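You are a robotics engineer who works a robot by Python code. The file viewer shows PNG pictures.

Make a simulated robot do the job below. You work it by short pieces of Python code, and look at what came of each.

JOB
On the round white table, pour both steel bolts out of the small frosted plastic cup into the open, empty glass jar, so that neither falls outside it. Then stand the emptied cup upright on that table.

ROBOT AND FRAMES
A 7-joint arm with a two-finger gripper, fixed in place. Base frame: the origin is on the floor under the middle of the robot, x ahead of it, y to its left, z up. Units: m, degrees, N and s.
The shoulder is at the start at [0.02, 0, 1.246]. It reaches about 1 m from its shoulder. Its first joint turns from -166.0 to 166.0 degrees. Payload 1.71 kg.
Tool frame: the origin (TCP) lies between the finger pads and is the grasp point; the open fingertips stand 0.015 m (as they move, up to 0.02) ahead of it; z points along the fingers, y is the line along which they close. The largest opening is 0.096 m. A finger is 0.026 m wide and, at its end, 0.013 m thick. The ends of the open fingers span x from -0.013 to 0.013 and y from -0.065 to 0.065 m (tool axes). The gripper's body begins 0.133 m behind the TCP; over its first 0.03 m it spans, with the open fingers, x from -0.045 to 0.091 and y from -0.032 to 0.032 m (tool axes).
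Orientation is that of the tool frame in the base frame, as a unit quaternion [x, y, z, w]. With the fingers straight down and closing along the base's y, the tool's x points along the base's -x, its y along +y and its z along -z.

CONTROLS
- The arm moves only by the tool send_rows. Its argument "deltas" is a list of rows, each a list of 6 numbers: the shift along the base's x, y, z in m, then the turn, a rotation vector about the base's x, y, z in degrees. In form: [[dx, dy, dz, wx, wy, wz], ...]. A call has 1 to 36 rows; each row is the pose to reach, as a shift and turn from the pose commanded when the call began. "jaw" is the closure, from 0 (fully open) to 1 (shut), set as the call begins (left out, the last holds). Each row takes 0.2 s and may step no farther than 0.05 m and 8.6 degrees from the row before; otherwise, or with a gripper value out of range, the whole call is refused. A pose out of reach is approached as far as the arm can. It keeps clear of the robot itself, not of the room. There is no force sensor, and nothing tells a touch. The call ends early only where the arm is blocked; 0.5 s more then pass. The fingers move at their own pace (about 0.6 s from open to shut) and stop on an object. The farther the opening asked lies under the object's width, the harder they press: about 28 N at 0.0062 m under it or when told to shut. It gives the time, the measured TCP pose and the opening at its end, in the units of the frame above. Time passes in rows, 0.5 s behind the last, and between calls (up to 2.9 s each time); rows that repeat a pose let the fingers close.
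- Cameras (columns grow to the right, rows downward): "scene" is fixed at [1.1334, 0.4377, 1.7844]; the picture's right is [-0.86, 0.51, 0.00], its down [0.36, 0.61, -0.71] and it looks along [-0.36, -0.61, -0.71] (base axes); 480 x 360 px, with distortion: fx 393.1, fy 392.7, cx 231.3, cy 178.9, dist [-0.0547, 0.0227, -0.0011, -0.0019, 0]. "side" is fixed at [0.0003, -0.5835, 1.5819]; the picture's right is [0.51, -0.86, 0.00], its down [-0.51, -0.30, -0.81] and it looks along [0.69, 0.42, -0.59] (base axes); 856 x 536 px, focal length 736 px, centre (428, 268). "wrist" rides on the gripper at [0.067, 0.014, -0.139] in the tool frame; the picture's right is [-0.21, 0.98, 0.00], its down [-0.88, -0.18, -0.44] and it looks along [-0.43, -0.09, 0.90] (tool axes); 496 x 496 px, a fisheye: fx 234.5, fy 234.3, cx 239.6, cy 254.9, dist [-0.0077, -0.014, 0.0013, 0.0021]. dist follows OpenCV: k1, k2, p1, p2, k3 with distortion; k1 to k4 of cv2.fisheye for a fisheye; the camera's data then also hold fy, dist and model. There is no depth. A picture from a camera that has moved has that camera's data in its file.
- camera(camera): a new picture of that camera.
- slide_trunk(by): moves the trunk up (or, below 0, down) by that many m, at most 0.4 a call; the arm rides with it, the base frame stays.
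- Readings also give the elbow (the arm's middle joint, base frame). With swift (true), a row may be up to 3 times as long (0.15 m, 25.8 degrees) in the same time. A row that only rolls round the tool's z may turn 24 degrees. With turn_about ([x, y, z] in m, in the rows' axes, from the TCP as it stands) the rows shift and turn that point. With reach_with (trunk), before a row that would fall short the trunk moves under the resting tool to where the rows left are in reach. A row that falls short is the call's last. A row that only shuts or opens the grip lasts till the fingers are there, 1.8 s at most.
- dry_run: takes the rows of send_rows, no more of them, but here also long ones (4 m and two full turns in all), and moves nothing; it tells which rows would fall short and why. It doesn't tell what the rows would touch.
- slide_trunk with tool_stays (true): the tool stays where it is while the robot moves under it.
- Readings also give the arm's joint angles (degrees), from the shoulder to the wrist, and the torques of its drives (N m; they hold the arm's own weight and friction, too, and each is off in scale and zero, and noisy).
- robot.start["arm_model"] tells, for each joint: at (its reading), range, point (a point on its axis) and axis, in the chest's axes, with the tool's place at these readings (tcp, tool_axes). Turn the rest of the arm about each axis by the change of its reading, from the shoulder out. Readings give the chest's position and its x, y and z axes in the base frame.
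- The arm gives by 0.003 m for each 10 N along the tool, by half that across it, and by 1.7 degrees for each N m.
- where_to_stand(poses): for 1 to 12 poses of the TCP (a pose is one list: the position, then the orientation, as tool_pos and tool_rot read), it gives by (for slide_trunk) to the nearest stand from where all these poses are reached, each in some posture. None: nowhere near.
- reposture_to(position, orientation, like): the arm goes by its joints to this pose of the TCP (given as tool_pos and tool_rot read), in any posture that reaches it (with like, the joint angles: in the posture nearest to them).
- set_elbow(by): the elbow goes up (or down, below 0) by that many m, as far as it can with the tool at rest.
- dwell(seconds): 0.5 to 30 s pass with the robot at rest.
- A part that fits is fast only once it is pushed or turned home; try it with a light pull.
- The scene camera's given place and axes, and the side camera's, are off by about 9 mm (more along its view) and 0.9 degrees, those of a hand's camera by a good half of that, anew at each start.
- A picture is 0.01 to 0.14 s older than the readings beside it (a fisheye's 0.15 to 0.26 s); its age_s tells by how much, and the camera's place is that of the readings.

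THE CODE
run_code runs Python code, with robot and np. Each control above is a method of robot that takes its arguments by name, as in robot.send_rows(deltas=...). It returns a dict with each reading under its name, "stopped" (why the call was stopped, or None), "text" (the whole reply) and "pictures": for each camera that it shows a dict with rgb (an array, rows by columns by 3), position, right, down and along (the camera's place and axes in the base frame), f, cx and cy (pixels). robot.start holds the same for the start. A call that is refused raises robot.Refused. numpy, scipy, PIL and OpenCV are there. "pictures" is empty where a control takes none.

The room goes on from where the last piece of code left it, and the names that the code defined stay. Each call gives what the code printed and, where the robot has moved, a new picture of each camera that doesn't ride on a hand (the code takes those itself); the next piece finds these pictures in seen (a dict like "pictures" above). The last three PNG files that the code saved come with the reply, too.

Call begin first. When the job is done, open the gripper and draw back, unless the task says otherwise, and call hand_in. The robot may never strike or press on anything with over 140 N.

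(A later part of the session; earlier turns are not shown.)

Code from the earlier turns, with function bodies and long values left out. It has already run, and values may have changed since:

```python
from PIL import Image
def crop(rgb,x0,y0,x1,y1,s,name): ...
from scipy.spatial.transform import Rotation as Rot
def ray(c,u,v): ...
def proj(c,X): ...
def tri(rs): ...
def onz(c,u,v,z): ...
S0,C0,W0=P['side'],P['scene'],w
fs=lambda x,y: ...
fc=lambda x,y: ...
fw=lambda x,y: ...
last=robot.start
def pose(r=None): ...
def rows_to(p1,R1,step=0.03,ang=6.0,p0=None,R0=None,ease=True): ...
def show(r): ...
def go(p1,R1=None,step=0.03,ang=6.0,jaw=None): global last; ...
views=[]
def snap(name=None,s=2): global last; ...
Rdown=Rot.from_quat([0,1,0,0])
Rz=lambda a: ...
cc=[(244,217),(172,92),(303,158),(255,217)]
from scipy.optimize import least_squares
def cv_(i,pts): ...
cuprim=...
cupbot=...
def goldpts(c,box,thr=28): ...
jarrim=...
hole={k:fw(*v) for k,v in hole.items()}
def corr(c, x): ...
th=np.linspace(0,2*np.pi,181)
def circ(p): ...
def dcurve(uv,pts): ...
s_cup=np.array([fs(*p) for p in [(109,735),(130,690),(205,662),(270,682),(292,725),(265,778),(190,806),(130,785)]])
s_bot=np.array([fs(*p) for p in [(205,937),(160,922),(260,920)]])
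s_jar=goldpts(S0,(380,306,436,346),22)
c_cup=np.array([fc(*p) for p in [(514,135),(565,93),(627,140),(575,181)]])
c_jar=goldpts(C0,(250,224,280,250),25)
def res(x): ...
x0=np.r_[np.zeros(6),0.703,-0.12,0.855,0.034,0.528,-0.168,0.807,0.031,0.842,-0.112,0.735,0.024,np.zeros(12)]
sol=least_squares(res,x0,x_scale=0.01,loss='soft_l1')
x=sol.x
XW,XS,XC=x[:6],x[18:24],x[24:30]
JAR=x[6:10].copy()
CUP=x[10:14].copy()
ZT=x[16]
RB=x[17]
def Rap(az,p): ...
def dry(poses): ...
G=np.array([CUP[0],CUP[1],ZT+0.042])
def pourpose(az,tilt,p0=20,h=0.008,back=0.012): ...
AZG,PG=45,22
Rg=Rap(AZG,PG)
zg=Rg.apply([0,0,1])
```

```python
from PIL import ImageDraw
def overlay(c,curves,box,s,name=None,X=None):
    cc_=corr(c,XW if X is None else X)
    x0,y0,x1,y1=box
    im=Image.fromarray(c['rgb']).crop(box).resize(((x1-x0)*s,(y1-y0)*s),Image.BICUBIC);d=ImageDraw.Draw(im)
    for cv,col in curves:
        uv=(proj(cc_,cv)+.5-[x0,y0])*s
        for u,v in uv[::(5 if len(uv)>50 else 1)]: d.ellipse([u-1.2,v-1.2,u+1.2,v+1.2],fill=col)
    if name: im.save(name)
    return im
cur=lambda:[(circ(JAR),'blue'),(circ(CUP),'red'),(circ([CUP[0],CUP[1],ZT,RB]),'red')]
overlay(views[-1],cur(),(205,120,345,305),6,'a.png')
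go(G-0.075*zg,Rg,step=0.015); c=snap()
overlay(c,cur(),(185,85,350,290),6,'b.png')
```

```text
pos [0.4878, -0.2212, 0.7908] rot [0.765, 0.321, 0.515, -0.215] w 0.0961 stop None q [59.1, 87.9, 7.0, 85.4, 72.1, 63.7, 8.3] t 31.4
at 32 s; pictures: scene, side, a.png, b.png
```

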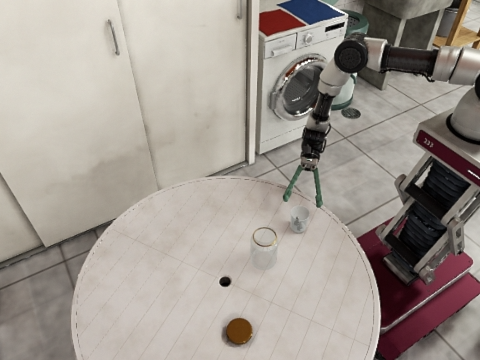

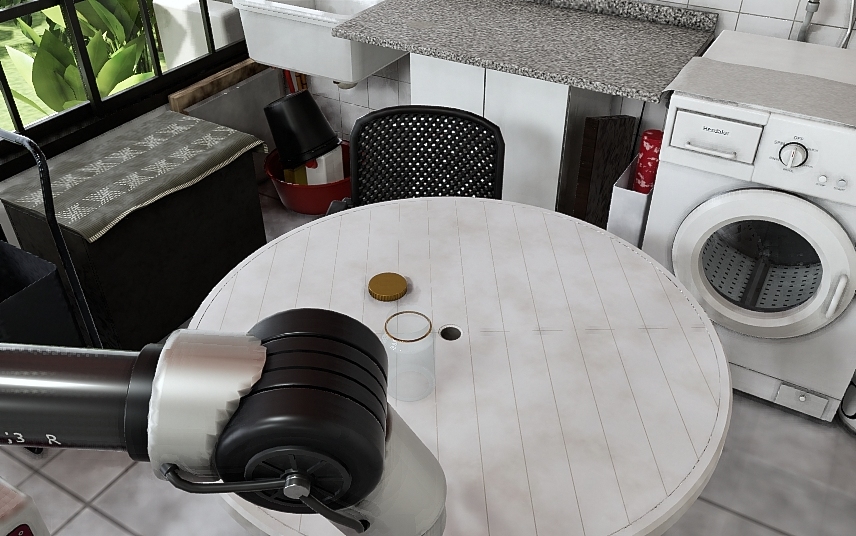

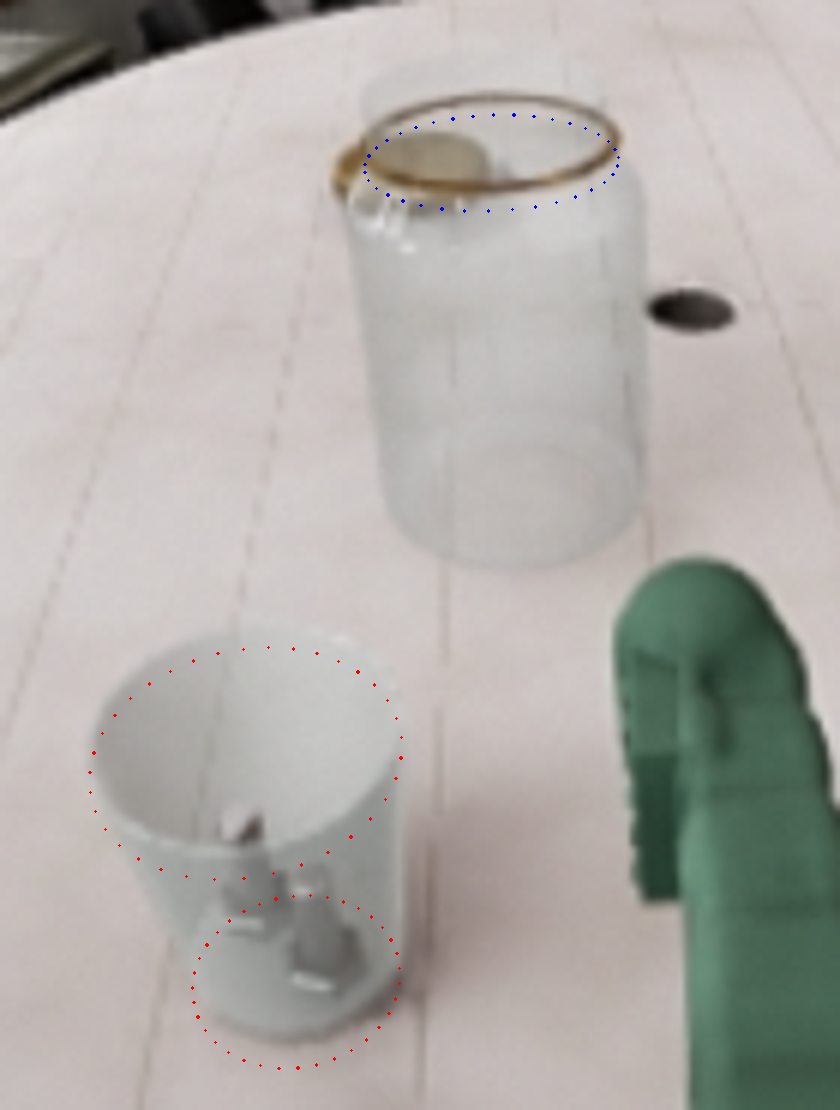

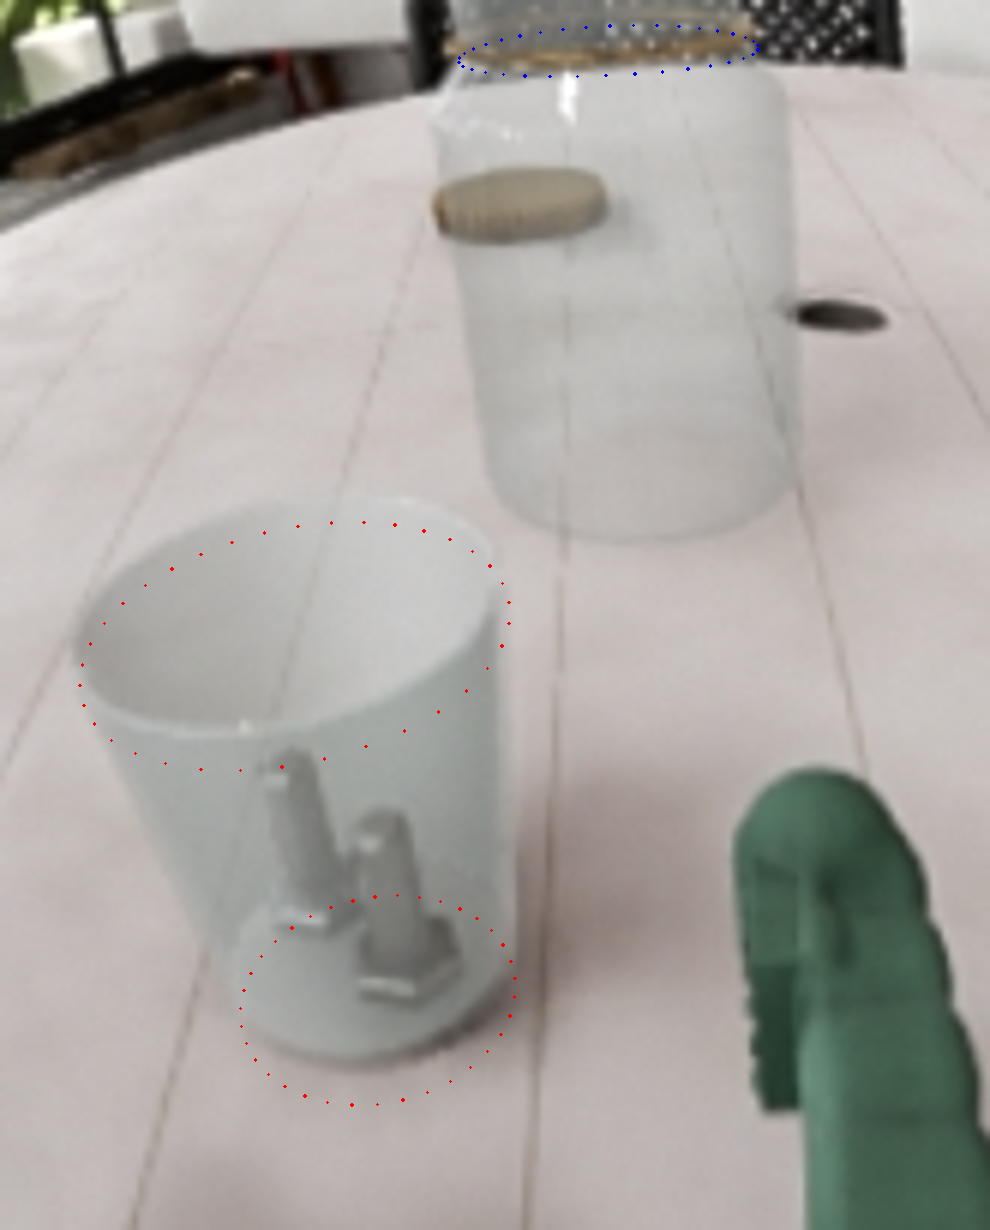

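```python
print(len(views))
fa=lambda pts:np.array([(205+x/6-.5,120+y/6-.5) for x,y in pts])
fb=lambda pts:np.array([(185+x/6-.5,85+y/6-.5) for x,y in pts])
cuprim[5]=fa([(90,750),(130,675),(200,636),(280,624),(360,648),(403,715),(375,785),(310,832),(215,852),(130,828)])
cupbot[5]=fa([(290,1040),(230,1025),(350,1022),(385,990)])
jarrim[5]=fa([(368,143),(420,108),(500,96),(570,106),(617,138),(570,177),(490,188),(410,180)])
hole[5]=fa([(692,310)])[0]
cuprim[6]=fb([(74,650),(120,572),(220,515),(340,493),(440,510),(496,570),(450,652),(350,712),(245,735),(140,722)])
cupbot[6]=fb([(355,1066),(280,1050),(440,1045),(490,1005)])
jarrim[6]=fb([(448,50),(755,30),(600,56),(520,61),(690,48)])
hole[6]=fb([(841,316)])[0]
def res(x):
    cam=x[:6];J=x[6:10];Cp=x[10:14];H=x[14:17];rb=x[17]; r=[]
    Cb=[Cp[0],Cp[1],H[2]+x[30],rb]
    for i in cuprim:
        c=corr(views[i],cam)
        r+=list(dcurve(proj(c,circ(J)),jarrim[i])*np.sqrt(min(1,12/len(jarrim[i]))))
        r+=list(dcurve(proj(c,circ(Cp)),cuprim[i]))
        r+=list(dcurve(proj(c,circ(Cb)),cupbot[i]))
        r+=list((proj(c,H)[0]-hole[i])*1.5)
    s=corr(S0,x[18:24]);k=corr(C0,x[24:30])
    r+=list(dcurve(proj(s,circ(J)),s_jar)*np.sqrt(12/len(s_jar)))+list(dcurve(proj(s,circ(Cp)),s_cup))+list(dcurve(proj(s,circ(Cb)),s_bot))+list(proj(s,H)[0]-fs(523,312))
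    r+=list(dcurve(proj(k,circ(J)),c_jar)*np.sqrt(8/len(c_jar)))+list(dcurve(proj(k,circ(Cp)),c_cup))+list(proj(k,H)[0]-fc(121,548))
    r+=list(cam[:3]/0.004*0.5)+list(cam[3:]/0.006*0.5)+[x[30]/0.003]
    for o in(18,24): r+=list(x[o:o+3]/0.008*0.5)+list(x[o+3:o+6]/0.012*0.5)
    return np.array(r)
sol=least_squares(res,np.r_[x[:30],0],x_scale=0.01,loss='soft_l1');x=sol.x
print('cam',x[:6],'\njar',x[6:10],'\ncup',x[10:14],'\nhole',x[14:17],'rb',x[17],x[30],'\nside',x[18:24],'\nscene',x[24:30],np.sqrt(np.mean(sol.fun**2)))
XW,XS,XC=x[:6],x[18:24],x[24:30];JAR=x[6:10].copy();CUP=x[10:14].copy();ZT=x[16]+x[30];RB=x[17]
def enh(c,box,s,lo,g):
    im=Image.fromarray(c['rgb']).crop(box); im=im.resize((im.width*s,im.height*s),Image.BICUBIC)
    return Image.fromarray(np.clip((np.array(im).astype(float)-lo)*g,0,255).astype(np.uint8))
M=Image.new('RGB',(1400,1200))
M.paste(enh(views[5],(252,118,322,178),10,160,4),(0,0))
M.paste(enh(views[6],(250,62,320,122),10,20,1.2),(700,0))
M.paste(enh(S0,(374,295,444,355),10,150,4),(0,600))
M.paste(enh(views[3],(108,35,208,121),7,170,4),(700,600))
M.save('a.png')
overlay(views[6],cur(),(185,70,350,290),5,'b.png')
```

```text
7
cam [ 0.0012 -0.0008 -0.0027 -0.0004 -0.002  -0.0099] 
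jar [ 0.712  -0.1242  0.8524  0.0339] 
cup [ 0.5384 -0.1718  0.8049  0.0311] 
hole [ 0.8544 -0.1186  0.7283] rb 0.025174949858884275 0.0006066668108392105 
side [ 0.0122  0.0012 -0.0074  0.0017  0.0054 -0.0005] 
scene [ 0.0054 -0.0027  0.0068 -0.0053 -0.0133  0.0022] 0.20525539461256417
at 32 s; pictures: a.png, b.png
```

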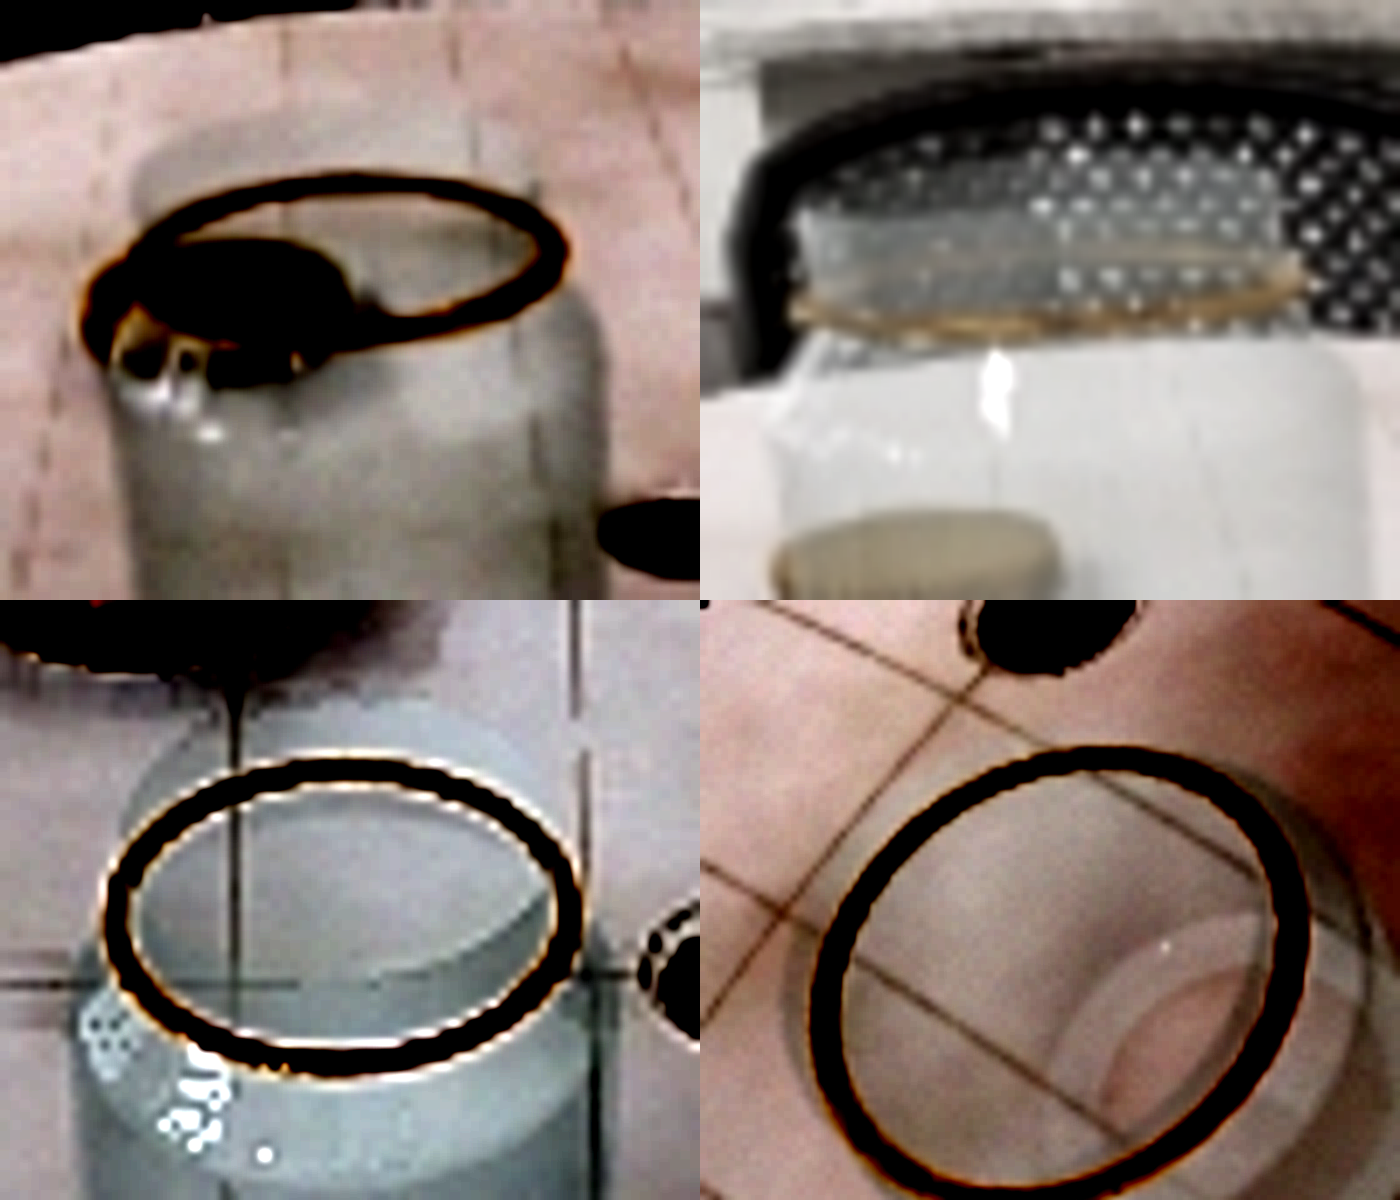

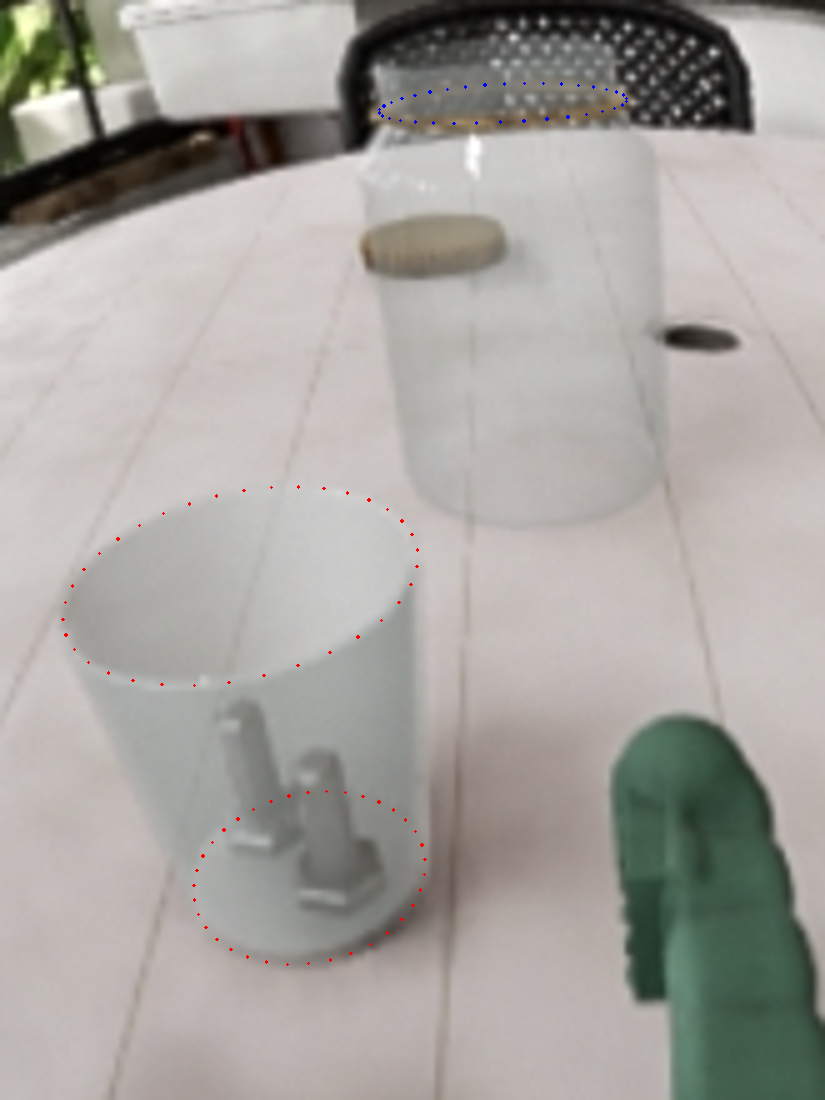

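```python
t5=np.array([(252+x_/10-.5,118+y/10-.5) for x_,y in [(133,195),(200,130),(300,105),(420,100),(525,150)]])
t6=np.array([(250+(x_-700)/10-.5,62+y/10-.5) for x_,y in [(797,205),(900,168),(1050,153),(1200,155),(1275,175),(950,213)]])
ts=np.array([(374+x_/10-.5,295+(y-600)/10-.5) for x_,y in [(125,820),(180,745),(350,698),(500,745),(555,830),(500,925),(370,978)]])
f=lambda y:np.r_[dcurve(proj(corr(views[5],XW),circ([*JAR[:2],*y])),t5),dcurve(proj(corr(views[6],XW),circ([*JAR[:2],*y])),t6),dcurve(proj(corr(S0,XS),circ([*JAR[:2],*y])),ts)]
s2=least_squares(f,[0.866,0.032],x_scale=0.01);print(s2.x,s2.fun)
RIM=np.r_[JAR[:2],s2.x]
G=np.array([CUP[0],CUP[1],ZT+0.040]);print(G,ZT)
go(G-0.035*zg,Rg,step=0.012)
go(G+0.001*zg,Rg,step=0.01); c=snap()
cur=lambda:[(circ(JAR),'blue'),(circ(RIM),'cyan'),(circ(CUP),'red'),(circ([CUP[0],CUP[1],ZT,RB]),'red')]
overlay(c,cur()+[(c['tp'][None],'yellow')],(130,40,370,330),4,'a.png')
```

```text
[0.8681 0.0321] [-0.2388  0.0976 -0.2501 -0.7696  0.6259 -0.7979 -0.1334 -0.1206 -0.0325
  0.4399 -0.1887 -0.0422  0.0187  0.1657  0.4737  0.1699  0.2743 -0.2939]
[ 0.5384 -0.1718  0.7689] 0.7289196018234119
pos [0.517, -0.1954, 0.7813] rot [0.768, 0.315, 0.514, -0.215] w 0.0961 stop None q [56.4, 89.3, 9.3, 84.9, 74.8, 60.7, 8.3] t 33.2
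pos [0.5386, -0.1718, 0.769] rot [0.765, 0.315, 0.519, -0.214] w 0.0961 stop None q [54.3, 91.7, 11.4, 83.1, 76.7, 58.8, 7.6] t 34.6
at 35 s; pictures: scene, side, a.png
```

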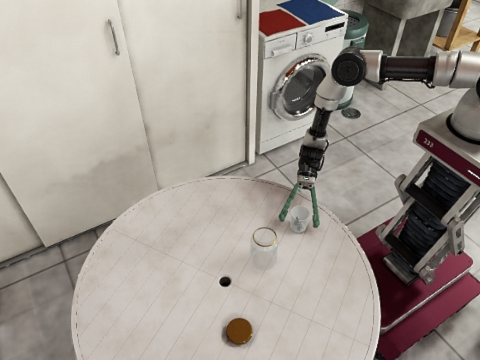

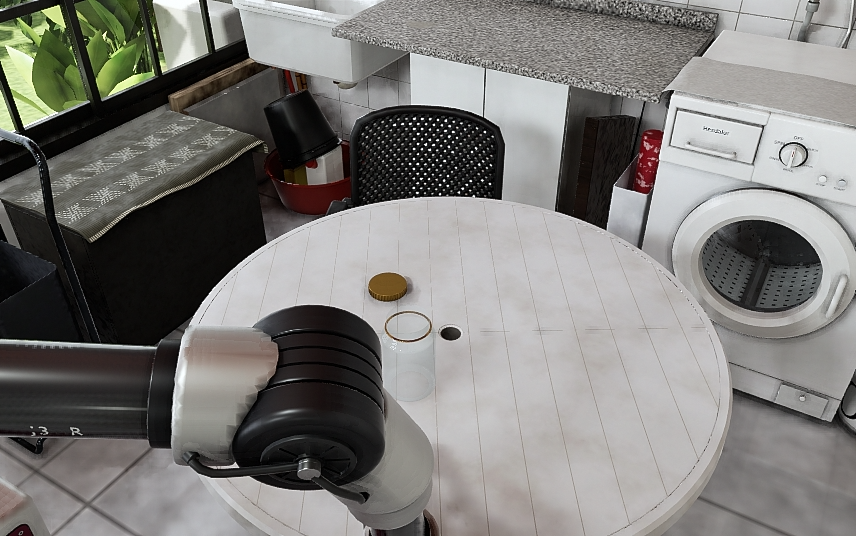

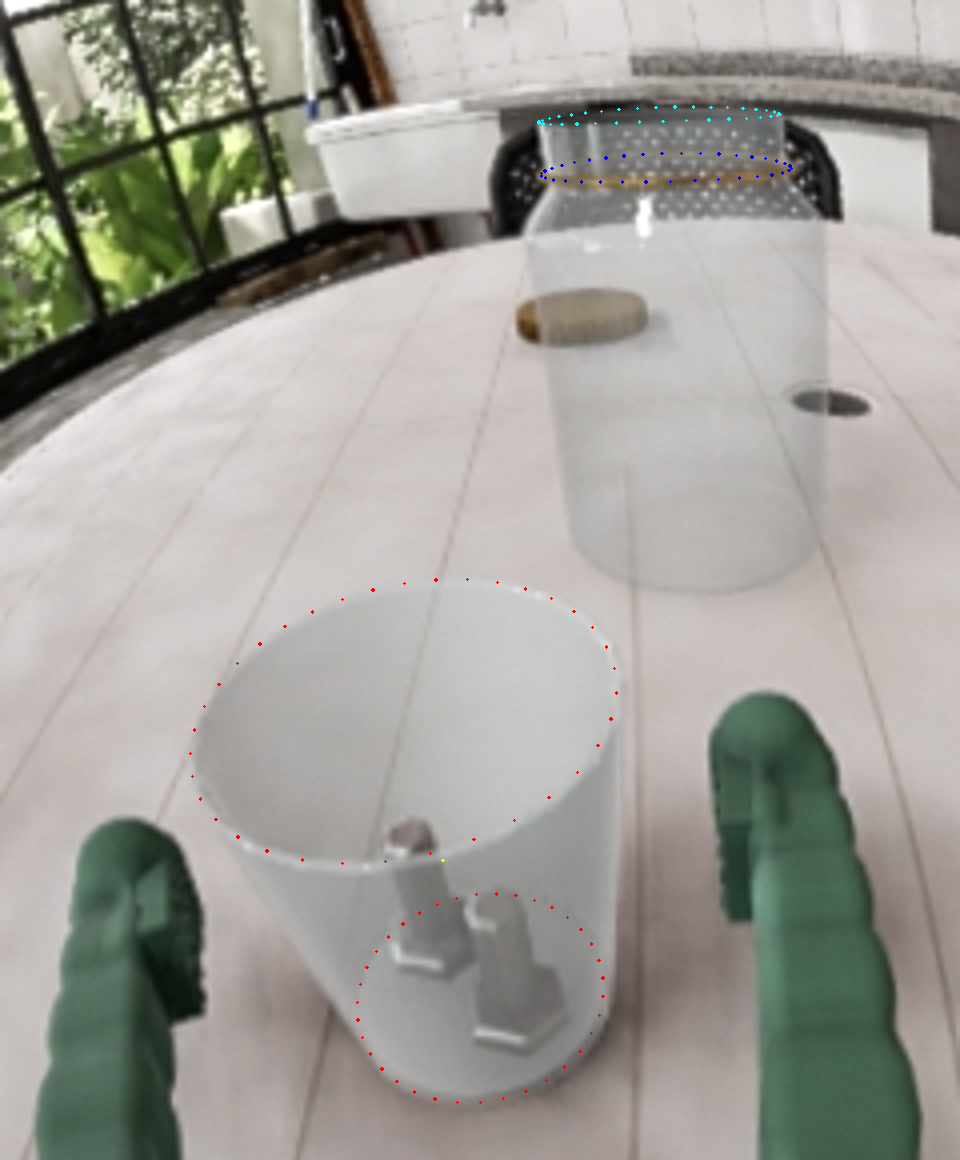

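```python
go(G+0.003*zg,Rg,step=0.01)
def grip(j,n=4):
    global last
    last=robot.send_rows(deltas=[[0,0,0,0,0,0]]*n,jaw=j); show(last)
grip(0.28)
c=snap()
overlay(c,cur()+[(c['tp'][None],'yellow')],(130,160,370,340),4,'a.png')
```

```text
pos [0.5392, -0.1694, 0.7688] rot [0.766, 0.318, 0.515, -0.214] w 0.0961 stop None q [53.9, 91.5, 11.4, 83.2, 76.8, 58.3, 7.5] t 35.7
pos [0.5397, -0.1691, 0.7688] rot [0.767, 0.318, 0.515, -0.214] w 0.069 stop None q [53.8, 91.5, 11.4, 83.2, 76.8, 58.3, 7.6] t 36.9
at 37 s; pictures: scene, side, a.png
```

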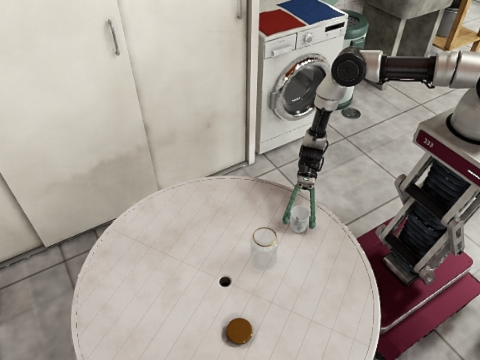

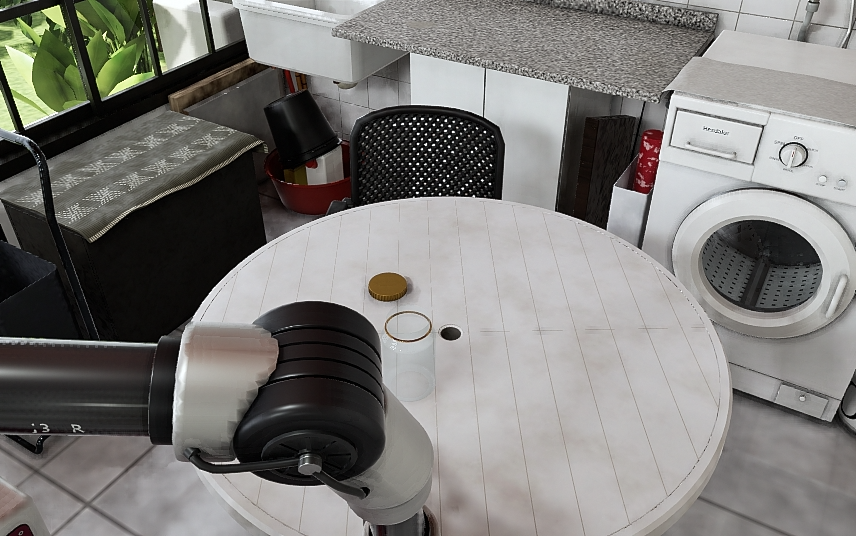

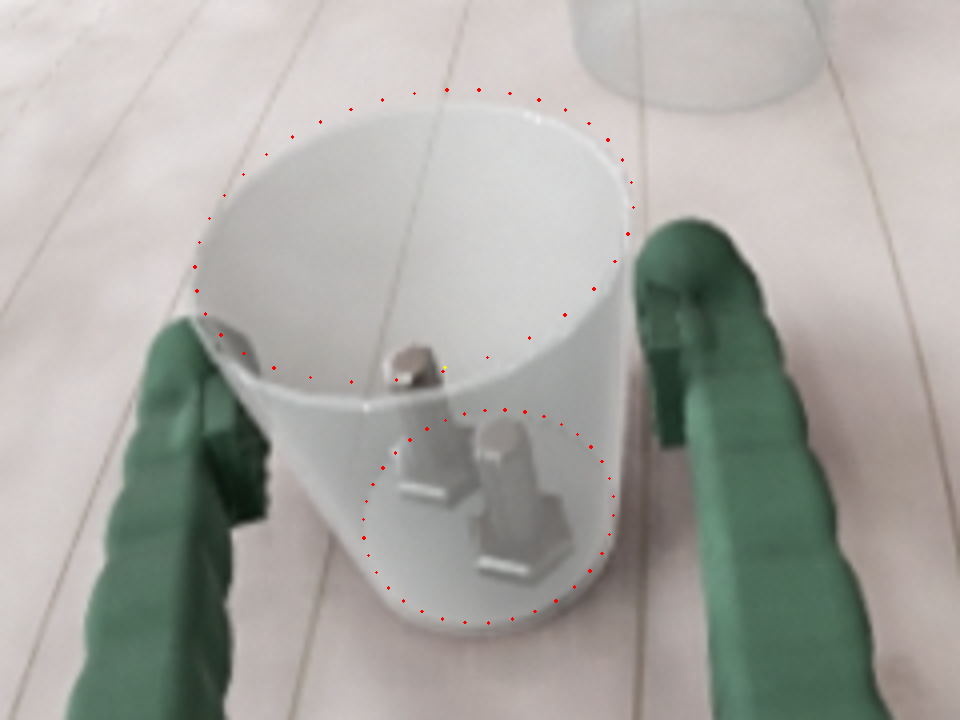

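```python
grip(0.36); grip(0.455,5)
c=snap()
overlay(c,cur()+[(c['tp'][None],'yellow')],(130,160,370,340),4,'a.png')
print(last['text'])
```

```text
pos [0.5388, -0.1693, 0.7689] rot [0.766, 0.319, 0.517, -0.212] w 0.0633 stop None q [54.0, 91.5, 11.5, 83.4, 76.9, 58.3, 6.9] t 38.6
pos [0.5393, -0.1691, 0.7689] rot [0.766, 0.319, 0.516, -0.212] w 0.0633 stop None q [54.0, 91.5, 11.5, 83.3, 76.9, 58.2, 7.1] t 40.0
t: 40.5
tool_pos: [0.5394, -0.1691, 0.7689]
tool_rot: [0.766, 0.319, 0.516, -0.212]
grip_width: 0.0633
joint angles: [54.0, 91.5, 11.5, 83.3, 76.9, 58.2, 7.1]
joint torques: [0.59, -27.05, 2.08, -1.56, 0.24, 1.32, -0.11]
elbow: [0.263, -0.3195, 1.2013]
trunk travel left (down, up): [-0.325, 0.061]
chest position: [0.0194, -0.0005, 1.2465]
chest axes: [[0.9999, 0.0, -0.0166], [0.0, 1.0, 0.0], [0.0166, 0.0, 0.9999]]
at 41 s; pictures: scene, side, a.png
```

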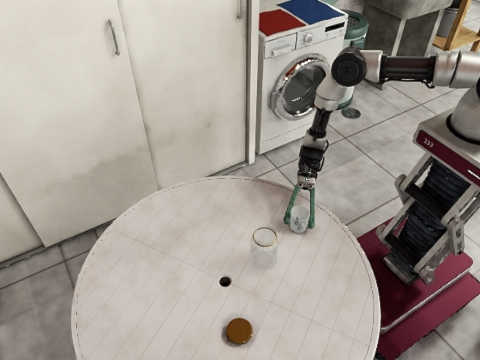

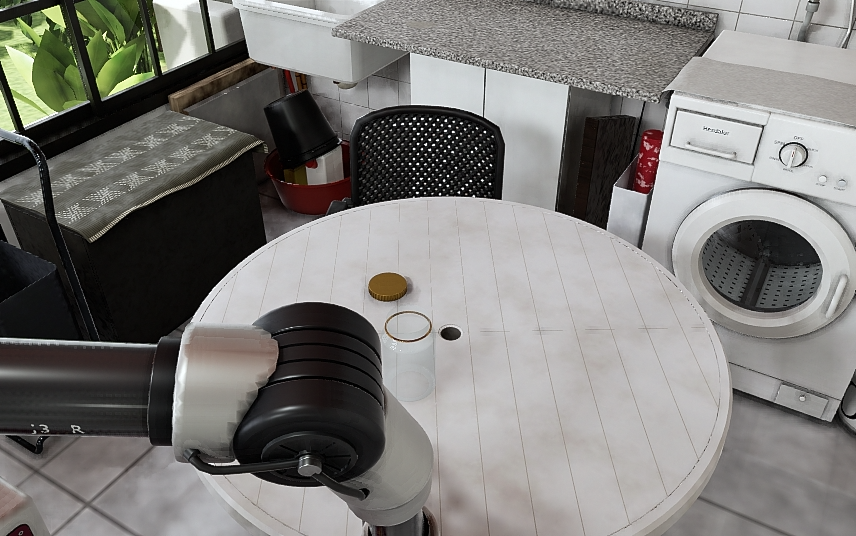

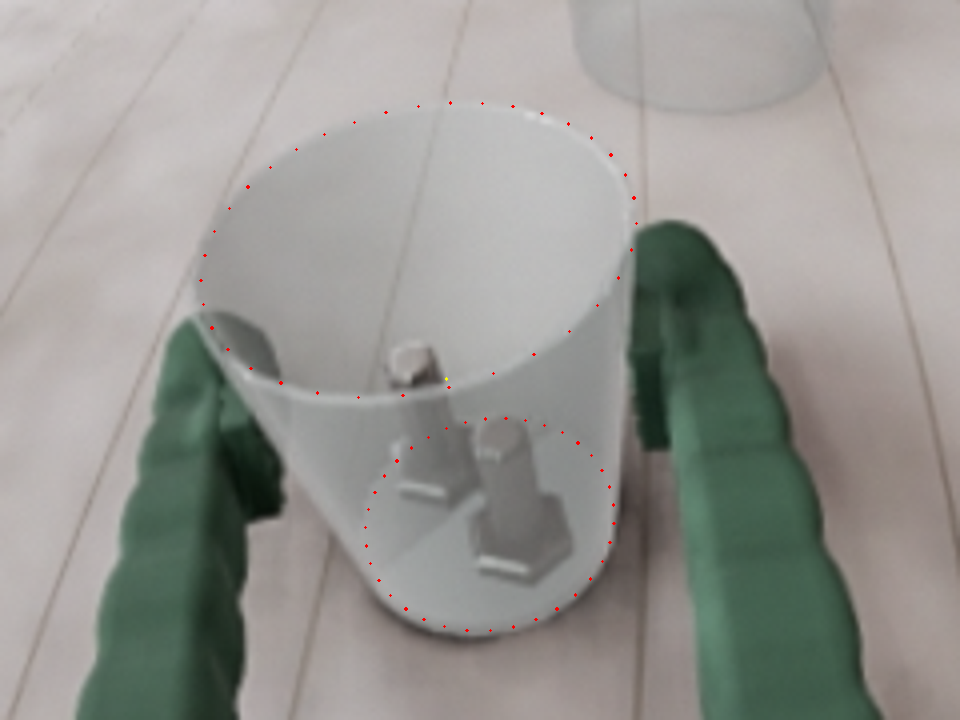

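```python
grip(0.39,5)
cg=snap(); pG,RG=pose()
def cupmodel():
    return [circ(CUP),circ([CUP[0],CUP[1],ZT,RB])]
CT=[RG.inv().apply(cv-pG) for cv in cupmodel()]
def held(c): return [(c['tR'].apply(cv)+c['tp'],'red') for cv in CT]
overlay(cg,held(cg),(130,160,370,340),4,'a.png')
go(pG+[0,0,0.04],Rg,step=0.008)
c=snap()
overlay(c,held(c),(130,160,370,340),4,'b.png')
```

```text
pos [0.5395, -0.1697, 0.7689] rot [0.766, 0.318, 0.516, -0.212] w 0.0633 stop None q [54.0, 91.5, 11.5, 83.2, 76.8, 58.3, 7.2] t 41.7
pos [0.5396, -0.1701, 0.8099] rot [0.763, 0.32, 0.518, -0.216] w 0.0633 stop None q [53.8, 85.8, 10.9, 88.8, 77.8, 59.2, 7.2] t 43.9
at 44 s; pictures: scene, side, a.png, b.png
```

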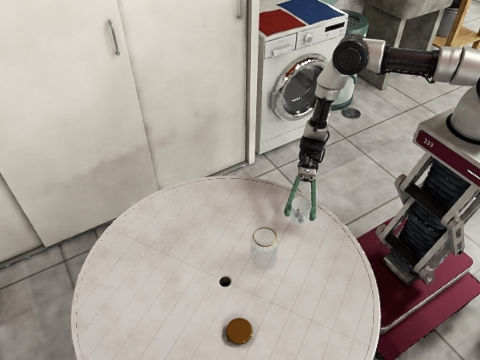

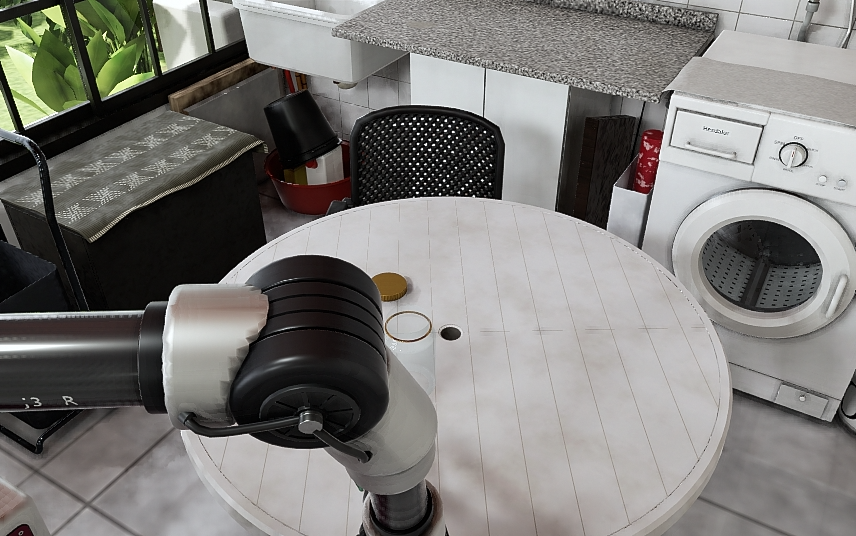

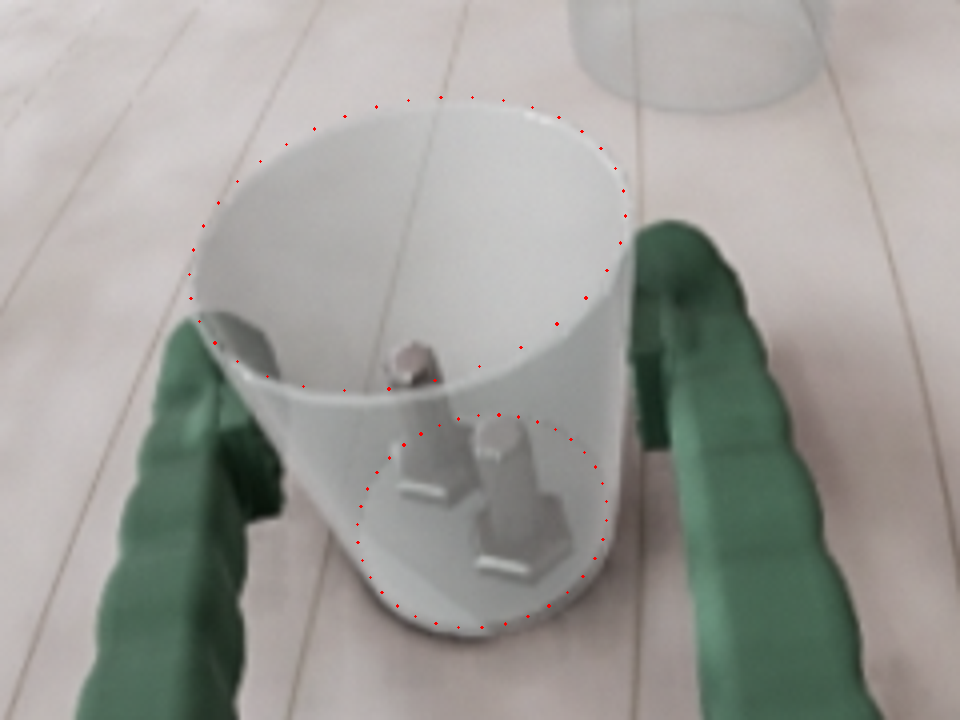

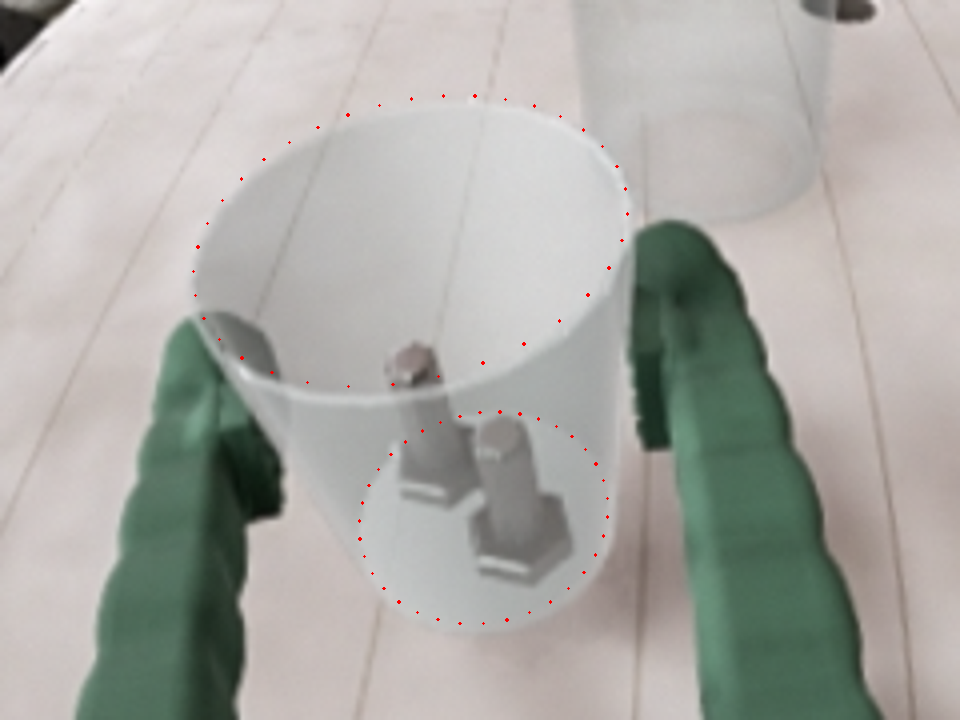

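```python
Rg0=Rap(AZG,PG); pG0=np.array([0.5394,-0.1693,0.7689])
ug=np.array([np.cos(np.radians(AZG)),np.sin(np.radians(AZG)),0])
CT=[Rg0.inv().apply(cv-pG0) for cv in cupmodel()]
LIP=Rg0.inv().apply(CUP[:3]+CUP[3]*ug-pG0); print(LIP)
surf=np.concatenate([Rg0.inv().apply(circ([CUP[0],CUP[1],z,0.032])[::3]-pG0) for z in np.linspace(ZT,CUP[2],40)])
fing=np.array([[a,b,z] for a in(-.013,0,.013) for b in(-.05,-.032,.032,.05) for z in np.linspace(-.133,.02,30)])
body=np.array([[a,b,z] for a in(-.07,0,.1) for b in(-.05,0,.05) for z in np.linspace(-.26,-.12,8)])
def clear(p,R,pts):
    X=R.apply(pts)+p; r=np.hypot(*(X[:,:2]-RIM[:2]).T); z=X[:,2]
    # distance to the jar wall profile
    prof=np.array([(0.031,zz) for zz in np.linspace(0.85,RIM[2],10)]+[(0.031+0.009*k,0.85-0.015*k) for k in np.linspace(0,1,8)]+[(0.040,zz) for zz in np.linspace(ZT,0.835,40)])
    return np.hypot(r[:,None]-prof[:,0],z[:,None]-prof[:,1]).min()
TT=[0,25,50,70,85,95,105,120,140]
AZ=[55,67,80,90,96,98,98,98,98]
HH=[.095,.080,.052,.030,.016,.011,.008,.006,.006]
BK=[.03,.025,.018,.013,.012,.012,.012,.012,.012]
off=np.zeros(3)
def pp(t):
    az,h,b=[np.interp(t,TT,A) for A in(AZ,HH,BK)]
    R=Rap(az,PG+t);u=np.array([np.cos(np.radians(az)),np.sin(np.radians(az)),0])
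    return RIM[:3]+off-b*u+[0,0,h]-R.apply(LIP),R
for t in range(0,141,10):
    p,R=pp(t);print(t,p,[round(clear(p,R,a),4) for a in(surf,fing,body)])
p0,_=pose()
dry([(np.r_[p0[:2],0.93],Rg)]+[pp(t) for t in range(0,141,5)]);
```

```text
[0.044  0.0011 0.013 ]
0 [ 0.6775 -0.1715  0.9272] [np.float64(0.0191), np.float64(0.046), np.float64(0.1696)]
10 [ 0.6797 -0.1775  0.9267] [np.float64(0.0169), np.float64(0.0474), np.float64(0.1807)]
20 [ 0.6831 -0.1826  0.9271] [np.float64(0.0231), np.float64(0.0506), np.float64(0.186)]
30 [ 0.6879 -0.186   0.9257] [np.float64(0.0299), np.float64(0.0521), np.float64(0.1872)]
40 [ 0.6937 -0.1874  0.9221] [np.float64(0.0319), np.float64(0.0485), np.float64(0.1841)]
50 [ 0.6999 -0.1869  0.9189] [np.float64(0.0306), np.float64(0.043), np.float64(0.1791)]
60 [ 0.7056 -0.1848  0.9159] [np.float64(0.0269), np.float64(0.0381), np.float64(0.173)]
70 [ 0.7109 -0.1807  0.9127] [np.float64(0.0211), np.float64(0.0333), np.float64(0.1618)]
80 [ 0.7146 -0.1768  0.9107] [np.float64(0.0162), np.float64(0.0306), np.float64(0.1445)]
90 [ 0.7168 -0.1719  0.9102] [np.float64(0.0126), np.float64(0.0291), np.float64(0.1299)]
100 [ 0.7169 -0.1664  0.912 ] [np.float64(0.0118), np.float64(0.0291), np.float64(0.1192)]
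110 [ 0.716  -0.16    0.9146] [np.float64(0.0125), np.float64(0.03), np.float64(0.1113)]
120 [ 0.715  -0.1529  0.9168] [np.float64(0.0138), np.float64(0.0312), np.float64(0.1058)]
130 [ 0.7139 -0.1453  0.9191] [np.float64(0.0142), np.float64(0.0332), np.float64(0.1025)]
140 [ 0.7128 -0.1375  0.92  ] [np.float64(0.0138), np.float64(0.0351), np.float64(0.0957)]
every row is in reach
at 44 s; pictures: scene, side
```

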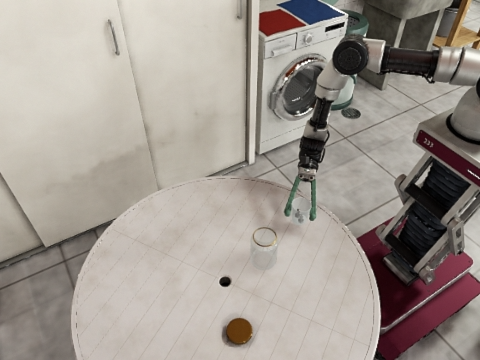

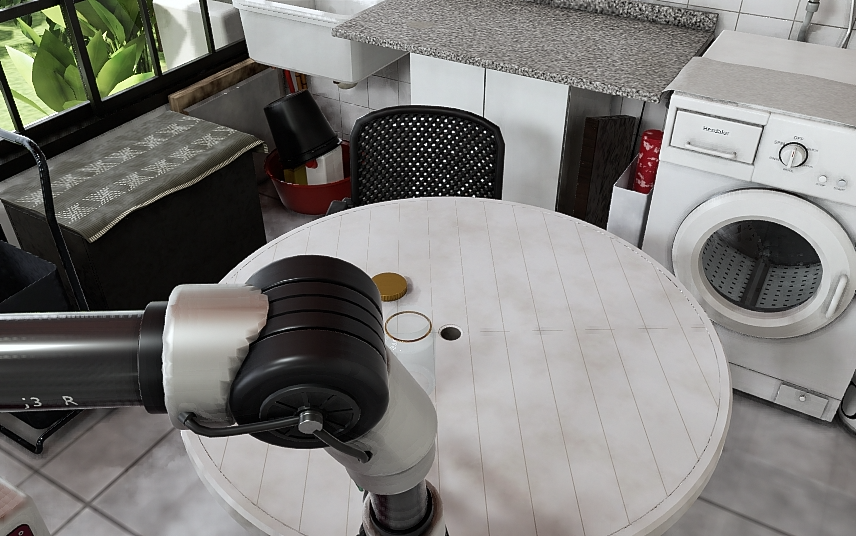

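```python
def path(poses,hold=1):
    global last
    p0,R0=pose()
    rows=[[float(v) for v in np.r_[np.array(p)-p0,(R*R0.inv()).as_rotvec(degrees=True)]] for p,R in poses]
    rows+= [rows[-1]]*hold
    last=robot.send_rows(deltas=rows); show(last); return last
p0,_=pose()
go(np.r_[p0[:2],0.935],Rg,step=0.015)
p,R=pp(0); go(p+[0,0,0.005],R,step=0.012,ang=3)
path([pp(t) for t in np.arange(2.5,40.1,2.5)])
c=snap()
jarc=lambda:[(circ(JAR),'blue'),(circ(RIM),'cyan')]
overlay(c,held(c)+jarc(),(130,100,370,340),4,'a.png')
print(pp(40)[0],c['tp'])
```

```text
pos [0.537, -0.1677, 0.9336] rot [0.766, 0.317, 0.516, -0.216] w 0.0633 stop None q [55.3, 68.4, 12.6, 104.1, 78.8, 58.3, 10.1] t 46.6
pos [0.6794, -0.1733, 0.9308] rot [0.739, 0.38, 0.494, -0.256] w 0.0633 stop None q [41.8, 78.1, 10.8, 67.9, 67.4, 66.0, 37.9] t 49.7
pos [0.6956, -0.1871, 0.924] rot [0.768, 0.592, 0.191, -0.151] w 0.0633 stop None q [21.9, 73.9, -10.2, 51.3, 41.7, 67.1, 58.4] t 53.3
[ 0.6937 -0.1874  0.9221] [ 0.6956 -0.1868  0.9242]
at 54 s; pictures: scene, side, a.png
```

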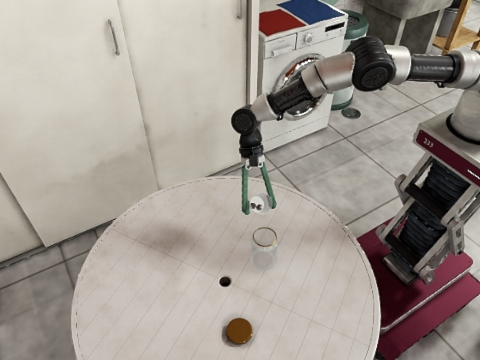

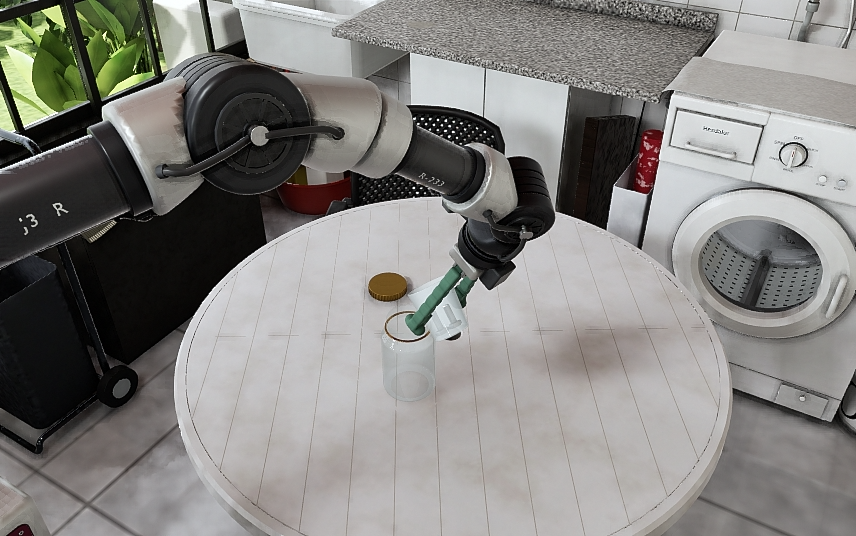

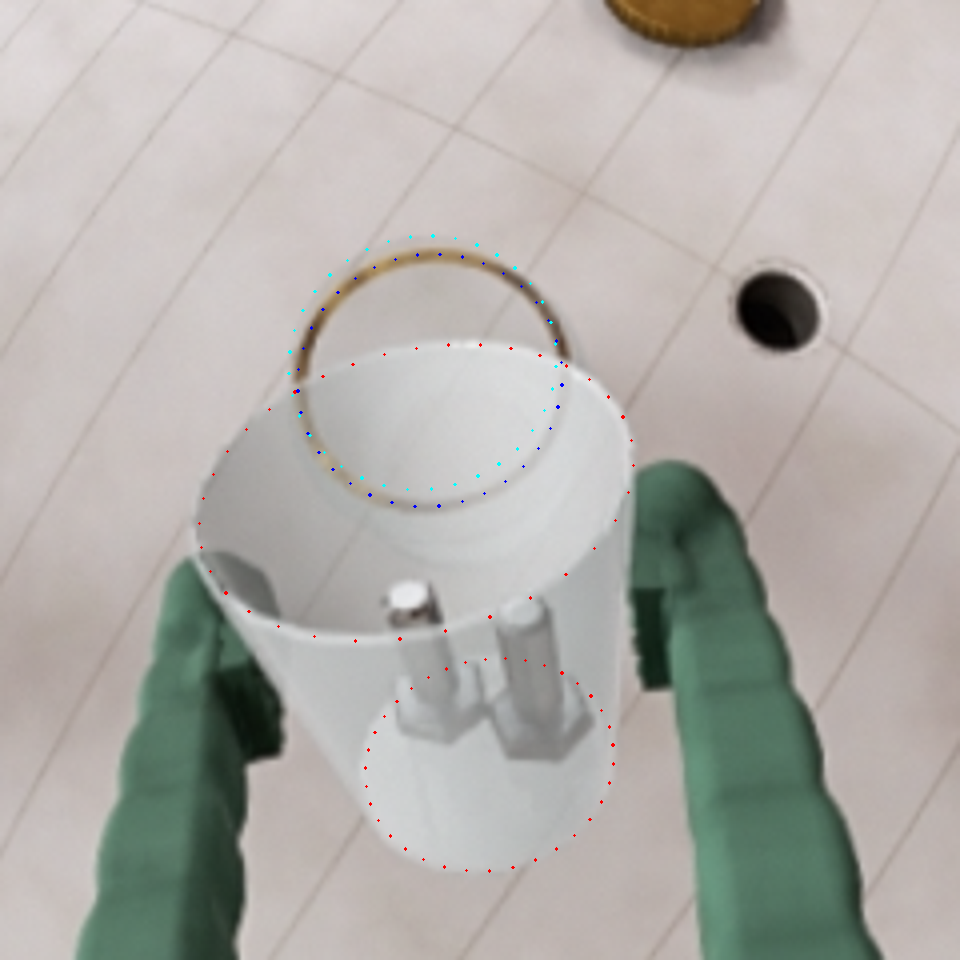

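```python
path([pp(t) for t in np.arange(42,80.1,2)])
def look():
    c=snap()
    lip=c['tp']+c['tR'].apply(LIP)
    print('lip-rim',lip-RIM[:3],'clear',clear(c['tp'],c['tR'],surf))
    overlay(c,held(c)+jarc()+[(np.array([lip-[0,0,k] for k in np.arange(0,0.14,0.01)]),'lime')],(130,120,370,360),4,'a.png')
    s=robot.camera(camera='side')['pictures']['side']; k=robot.camera(camera='scene')['pictures']['scene']
    M=Image.new('RGB',(1400,840))
    M.paste(overlay(s,[],(355,245,495,413),5),(0,0)); M.paste(overlay(k,[],(230,190,300,274),10),(700,0)); M.save('b.png')
    return c
c=look()
```

```text
pos [0.7136, -0.1771, 0.9107] rot [0.675, 0.73, -0.074, 0.079] w 0.0633 stop None q [-2.4, 72.7, -29.5, 58.3, 21.1, 49.9, 66.0] t 58.2
lip-rim [-0.0006 -0.0129  0.0204] clear 0.0161232418159809
at 59 s; pictures: scene, side, a.png, b.png
```

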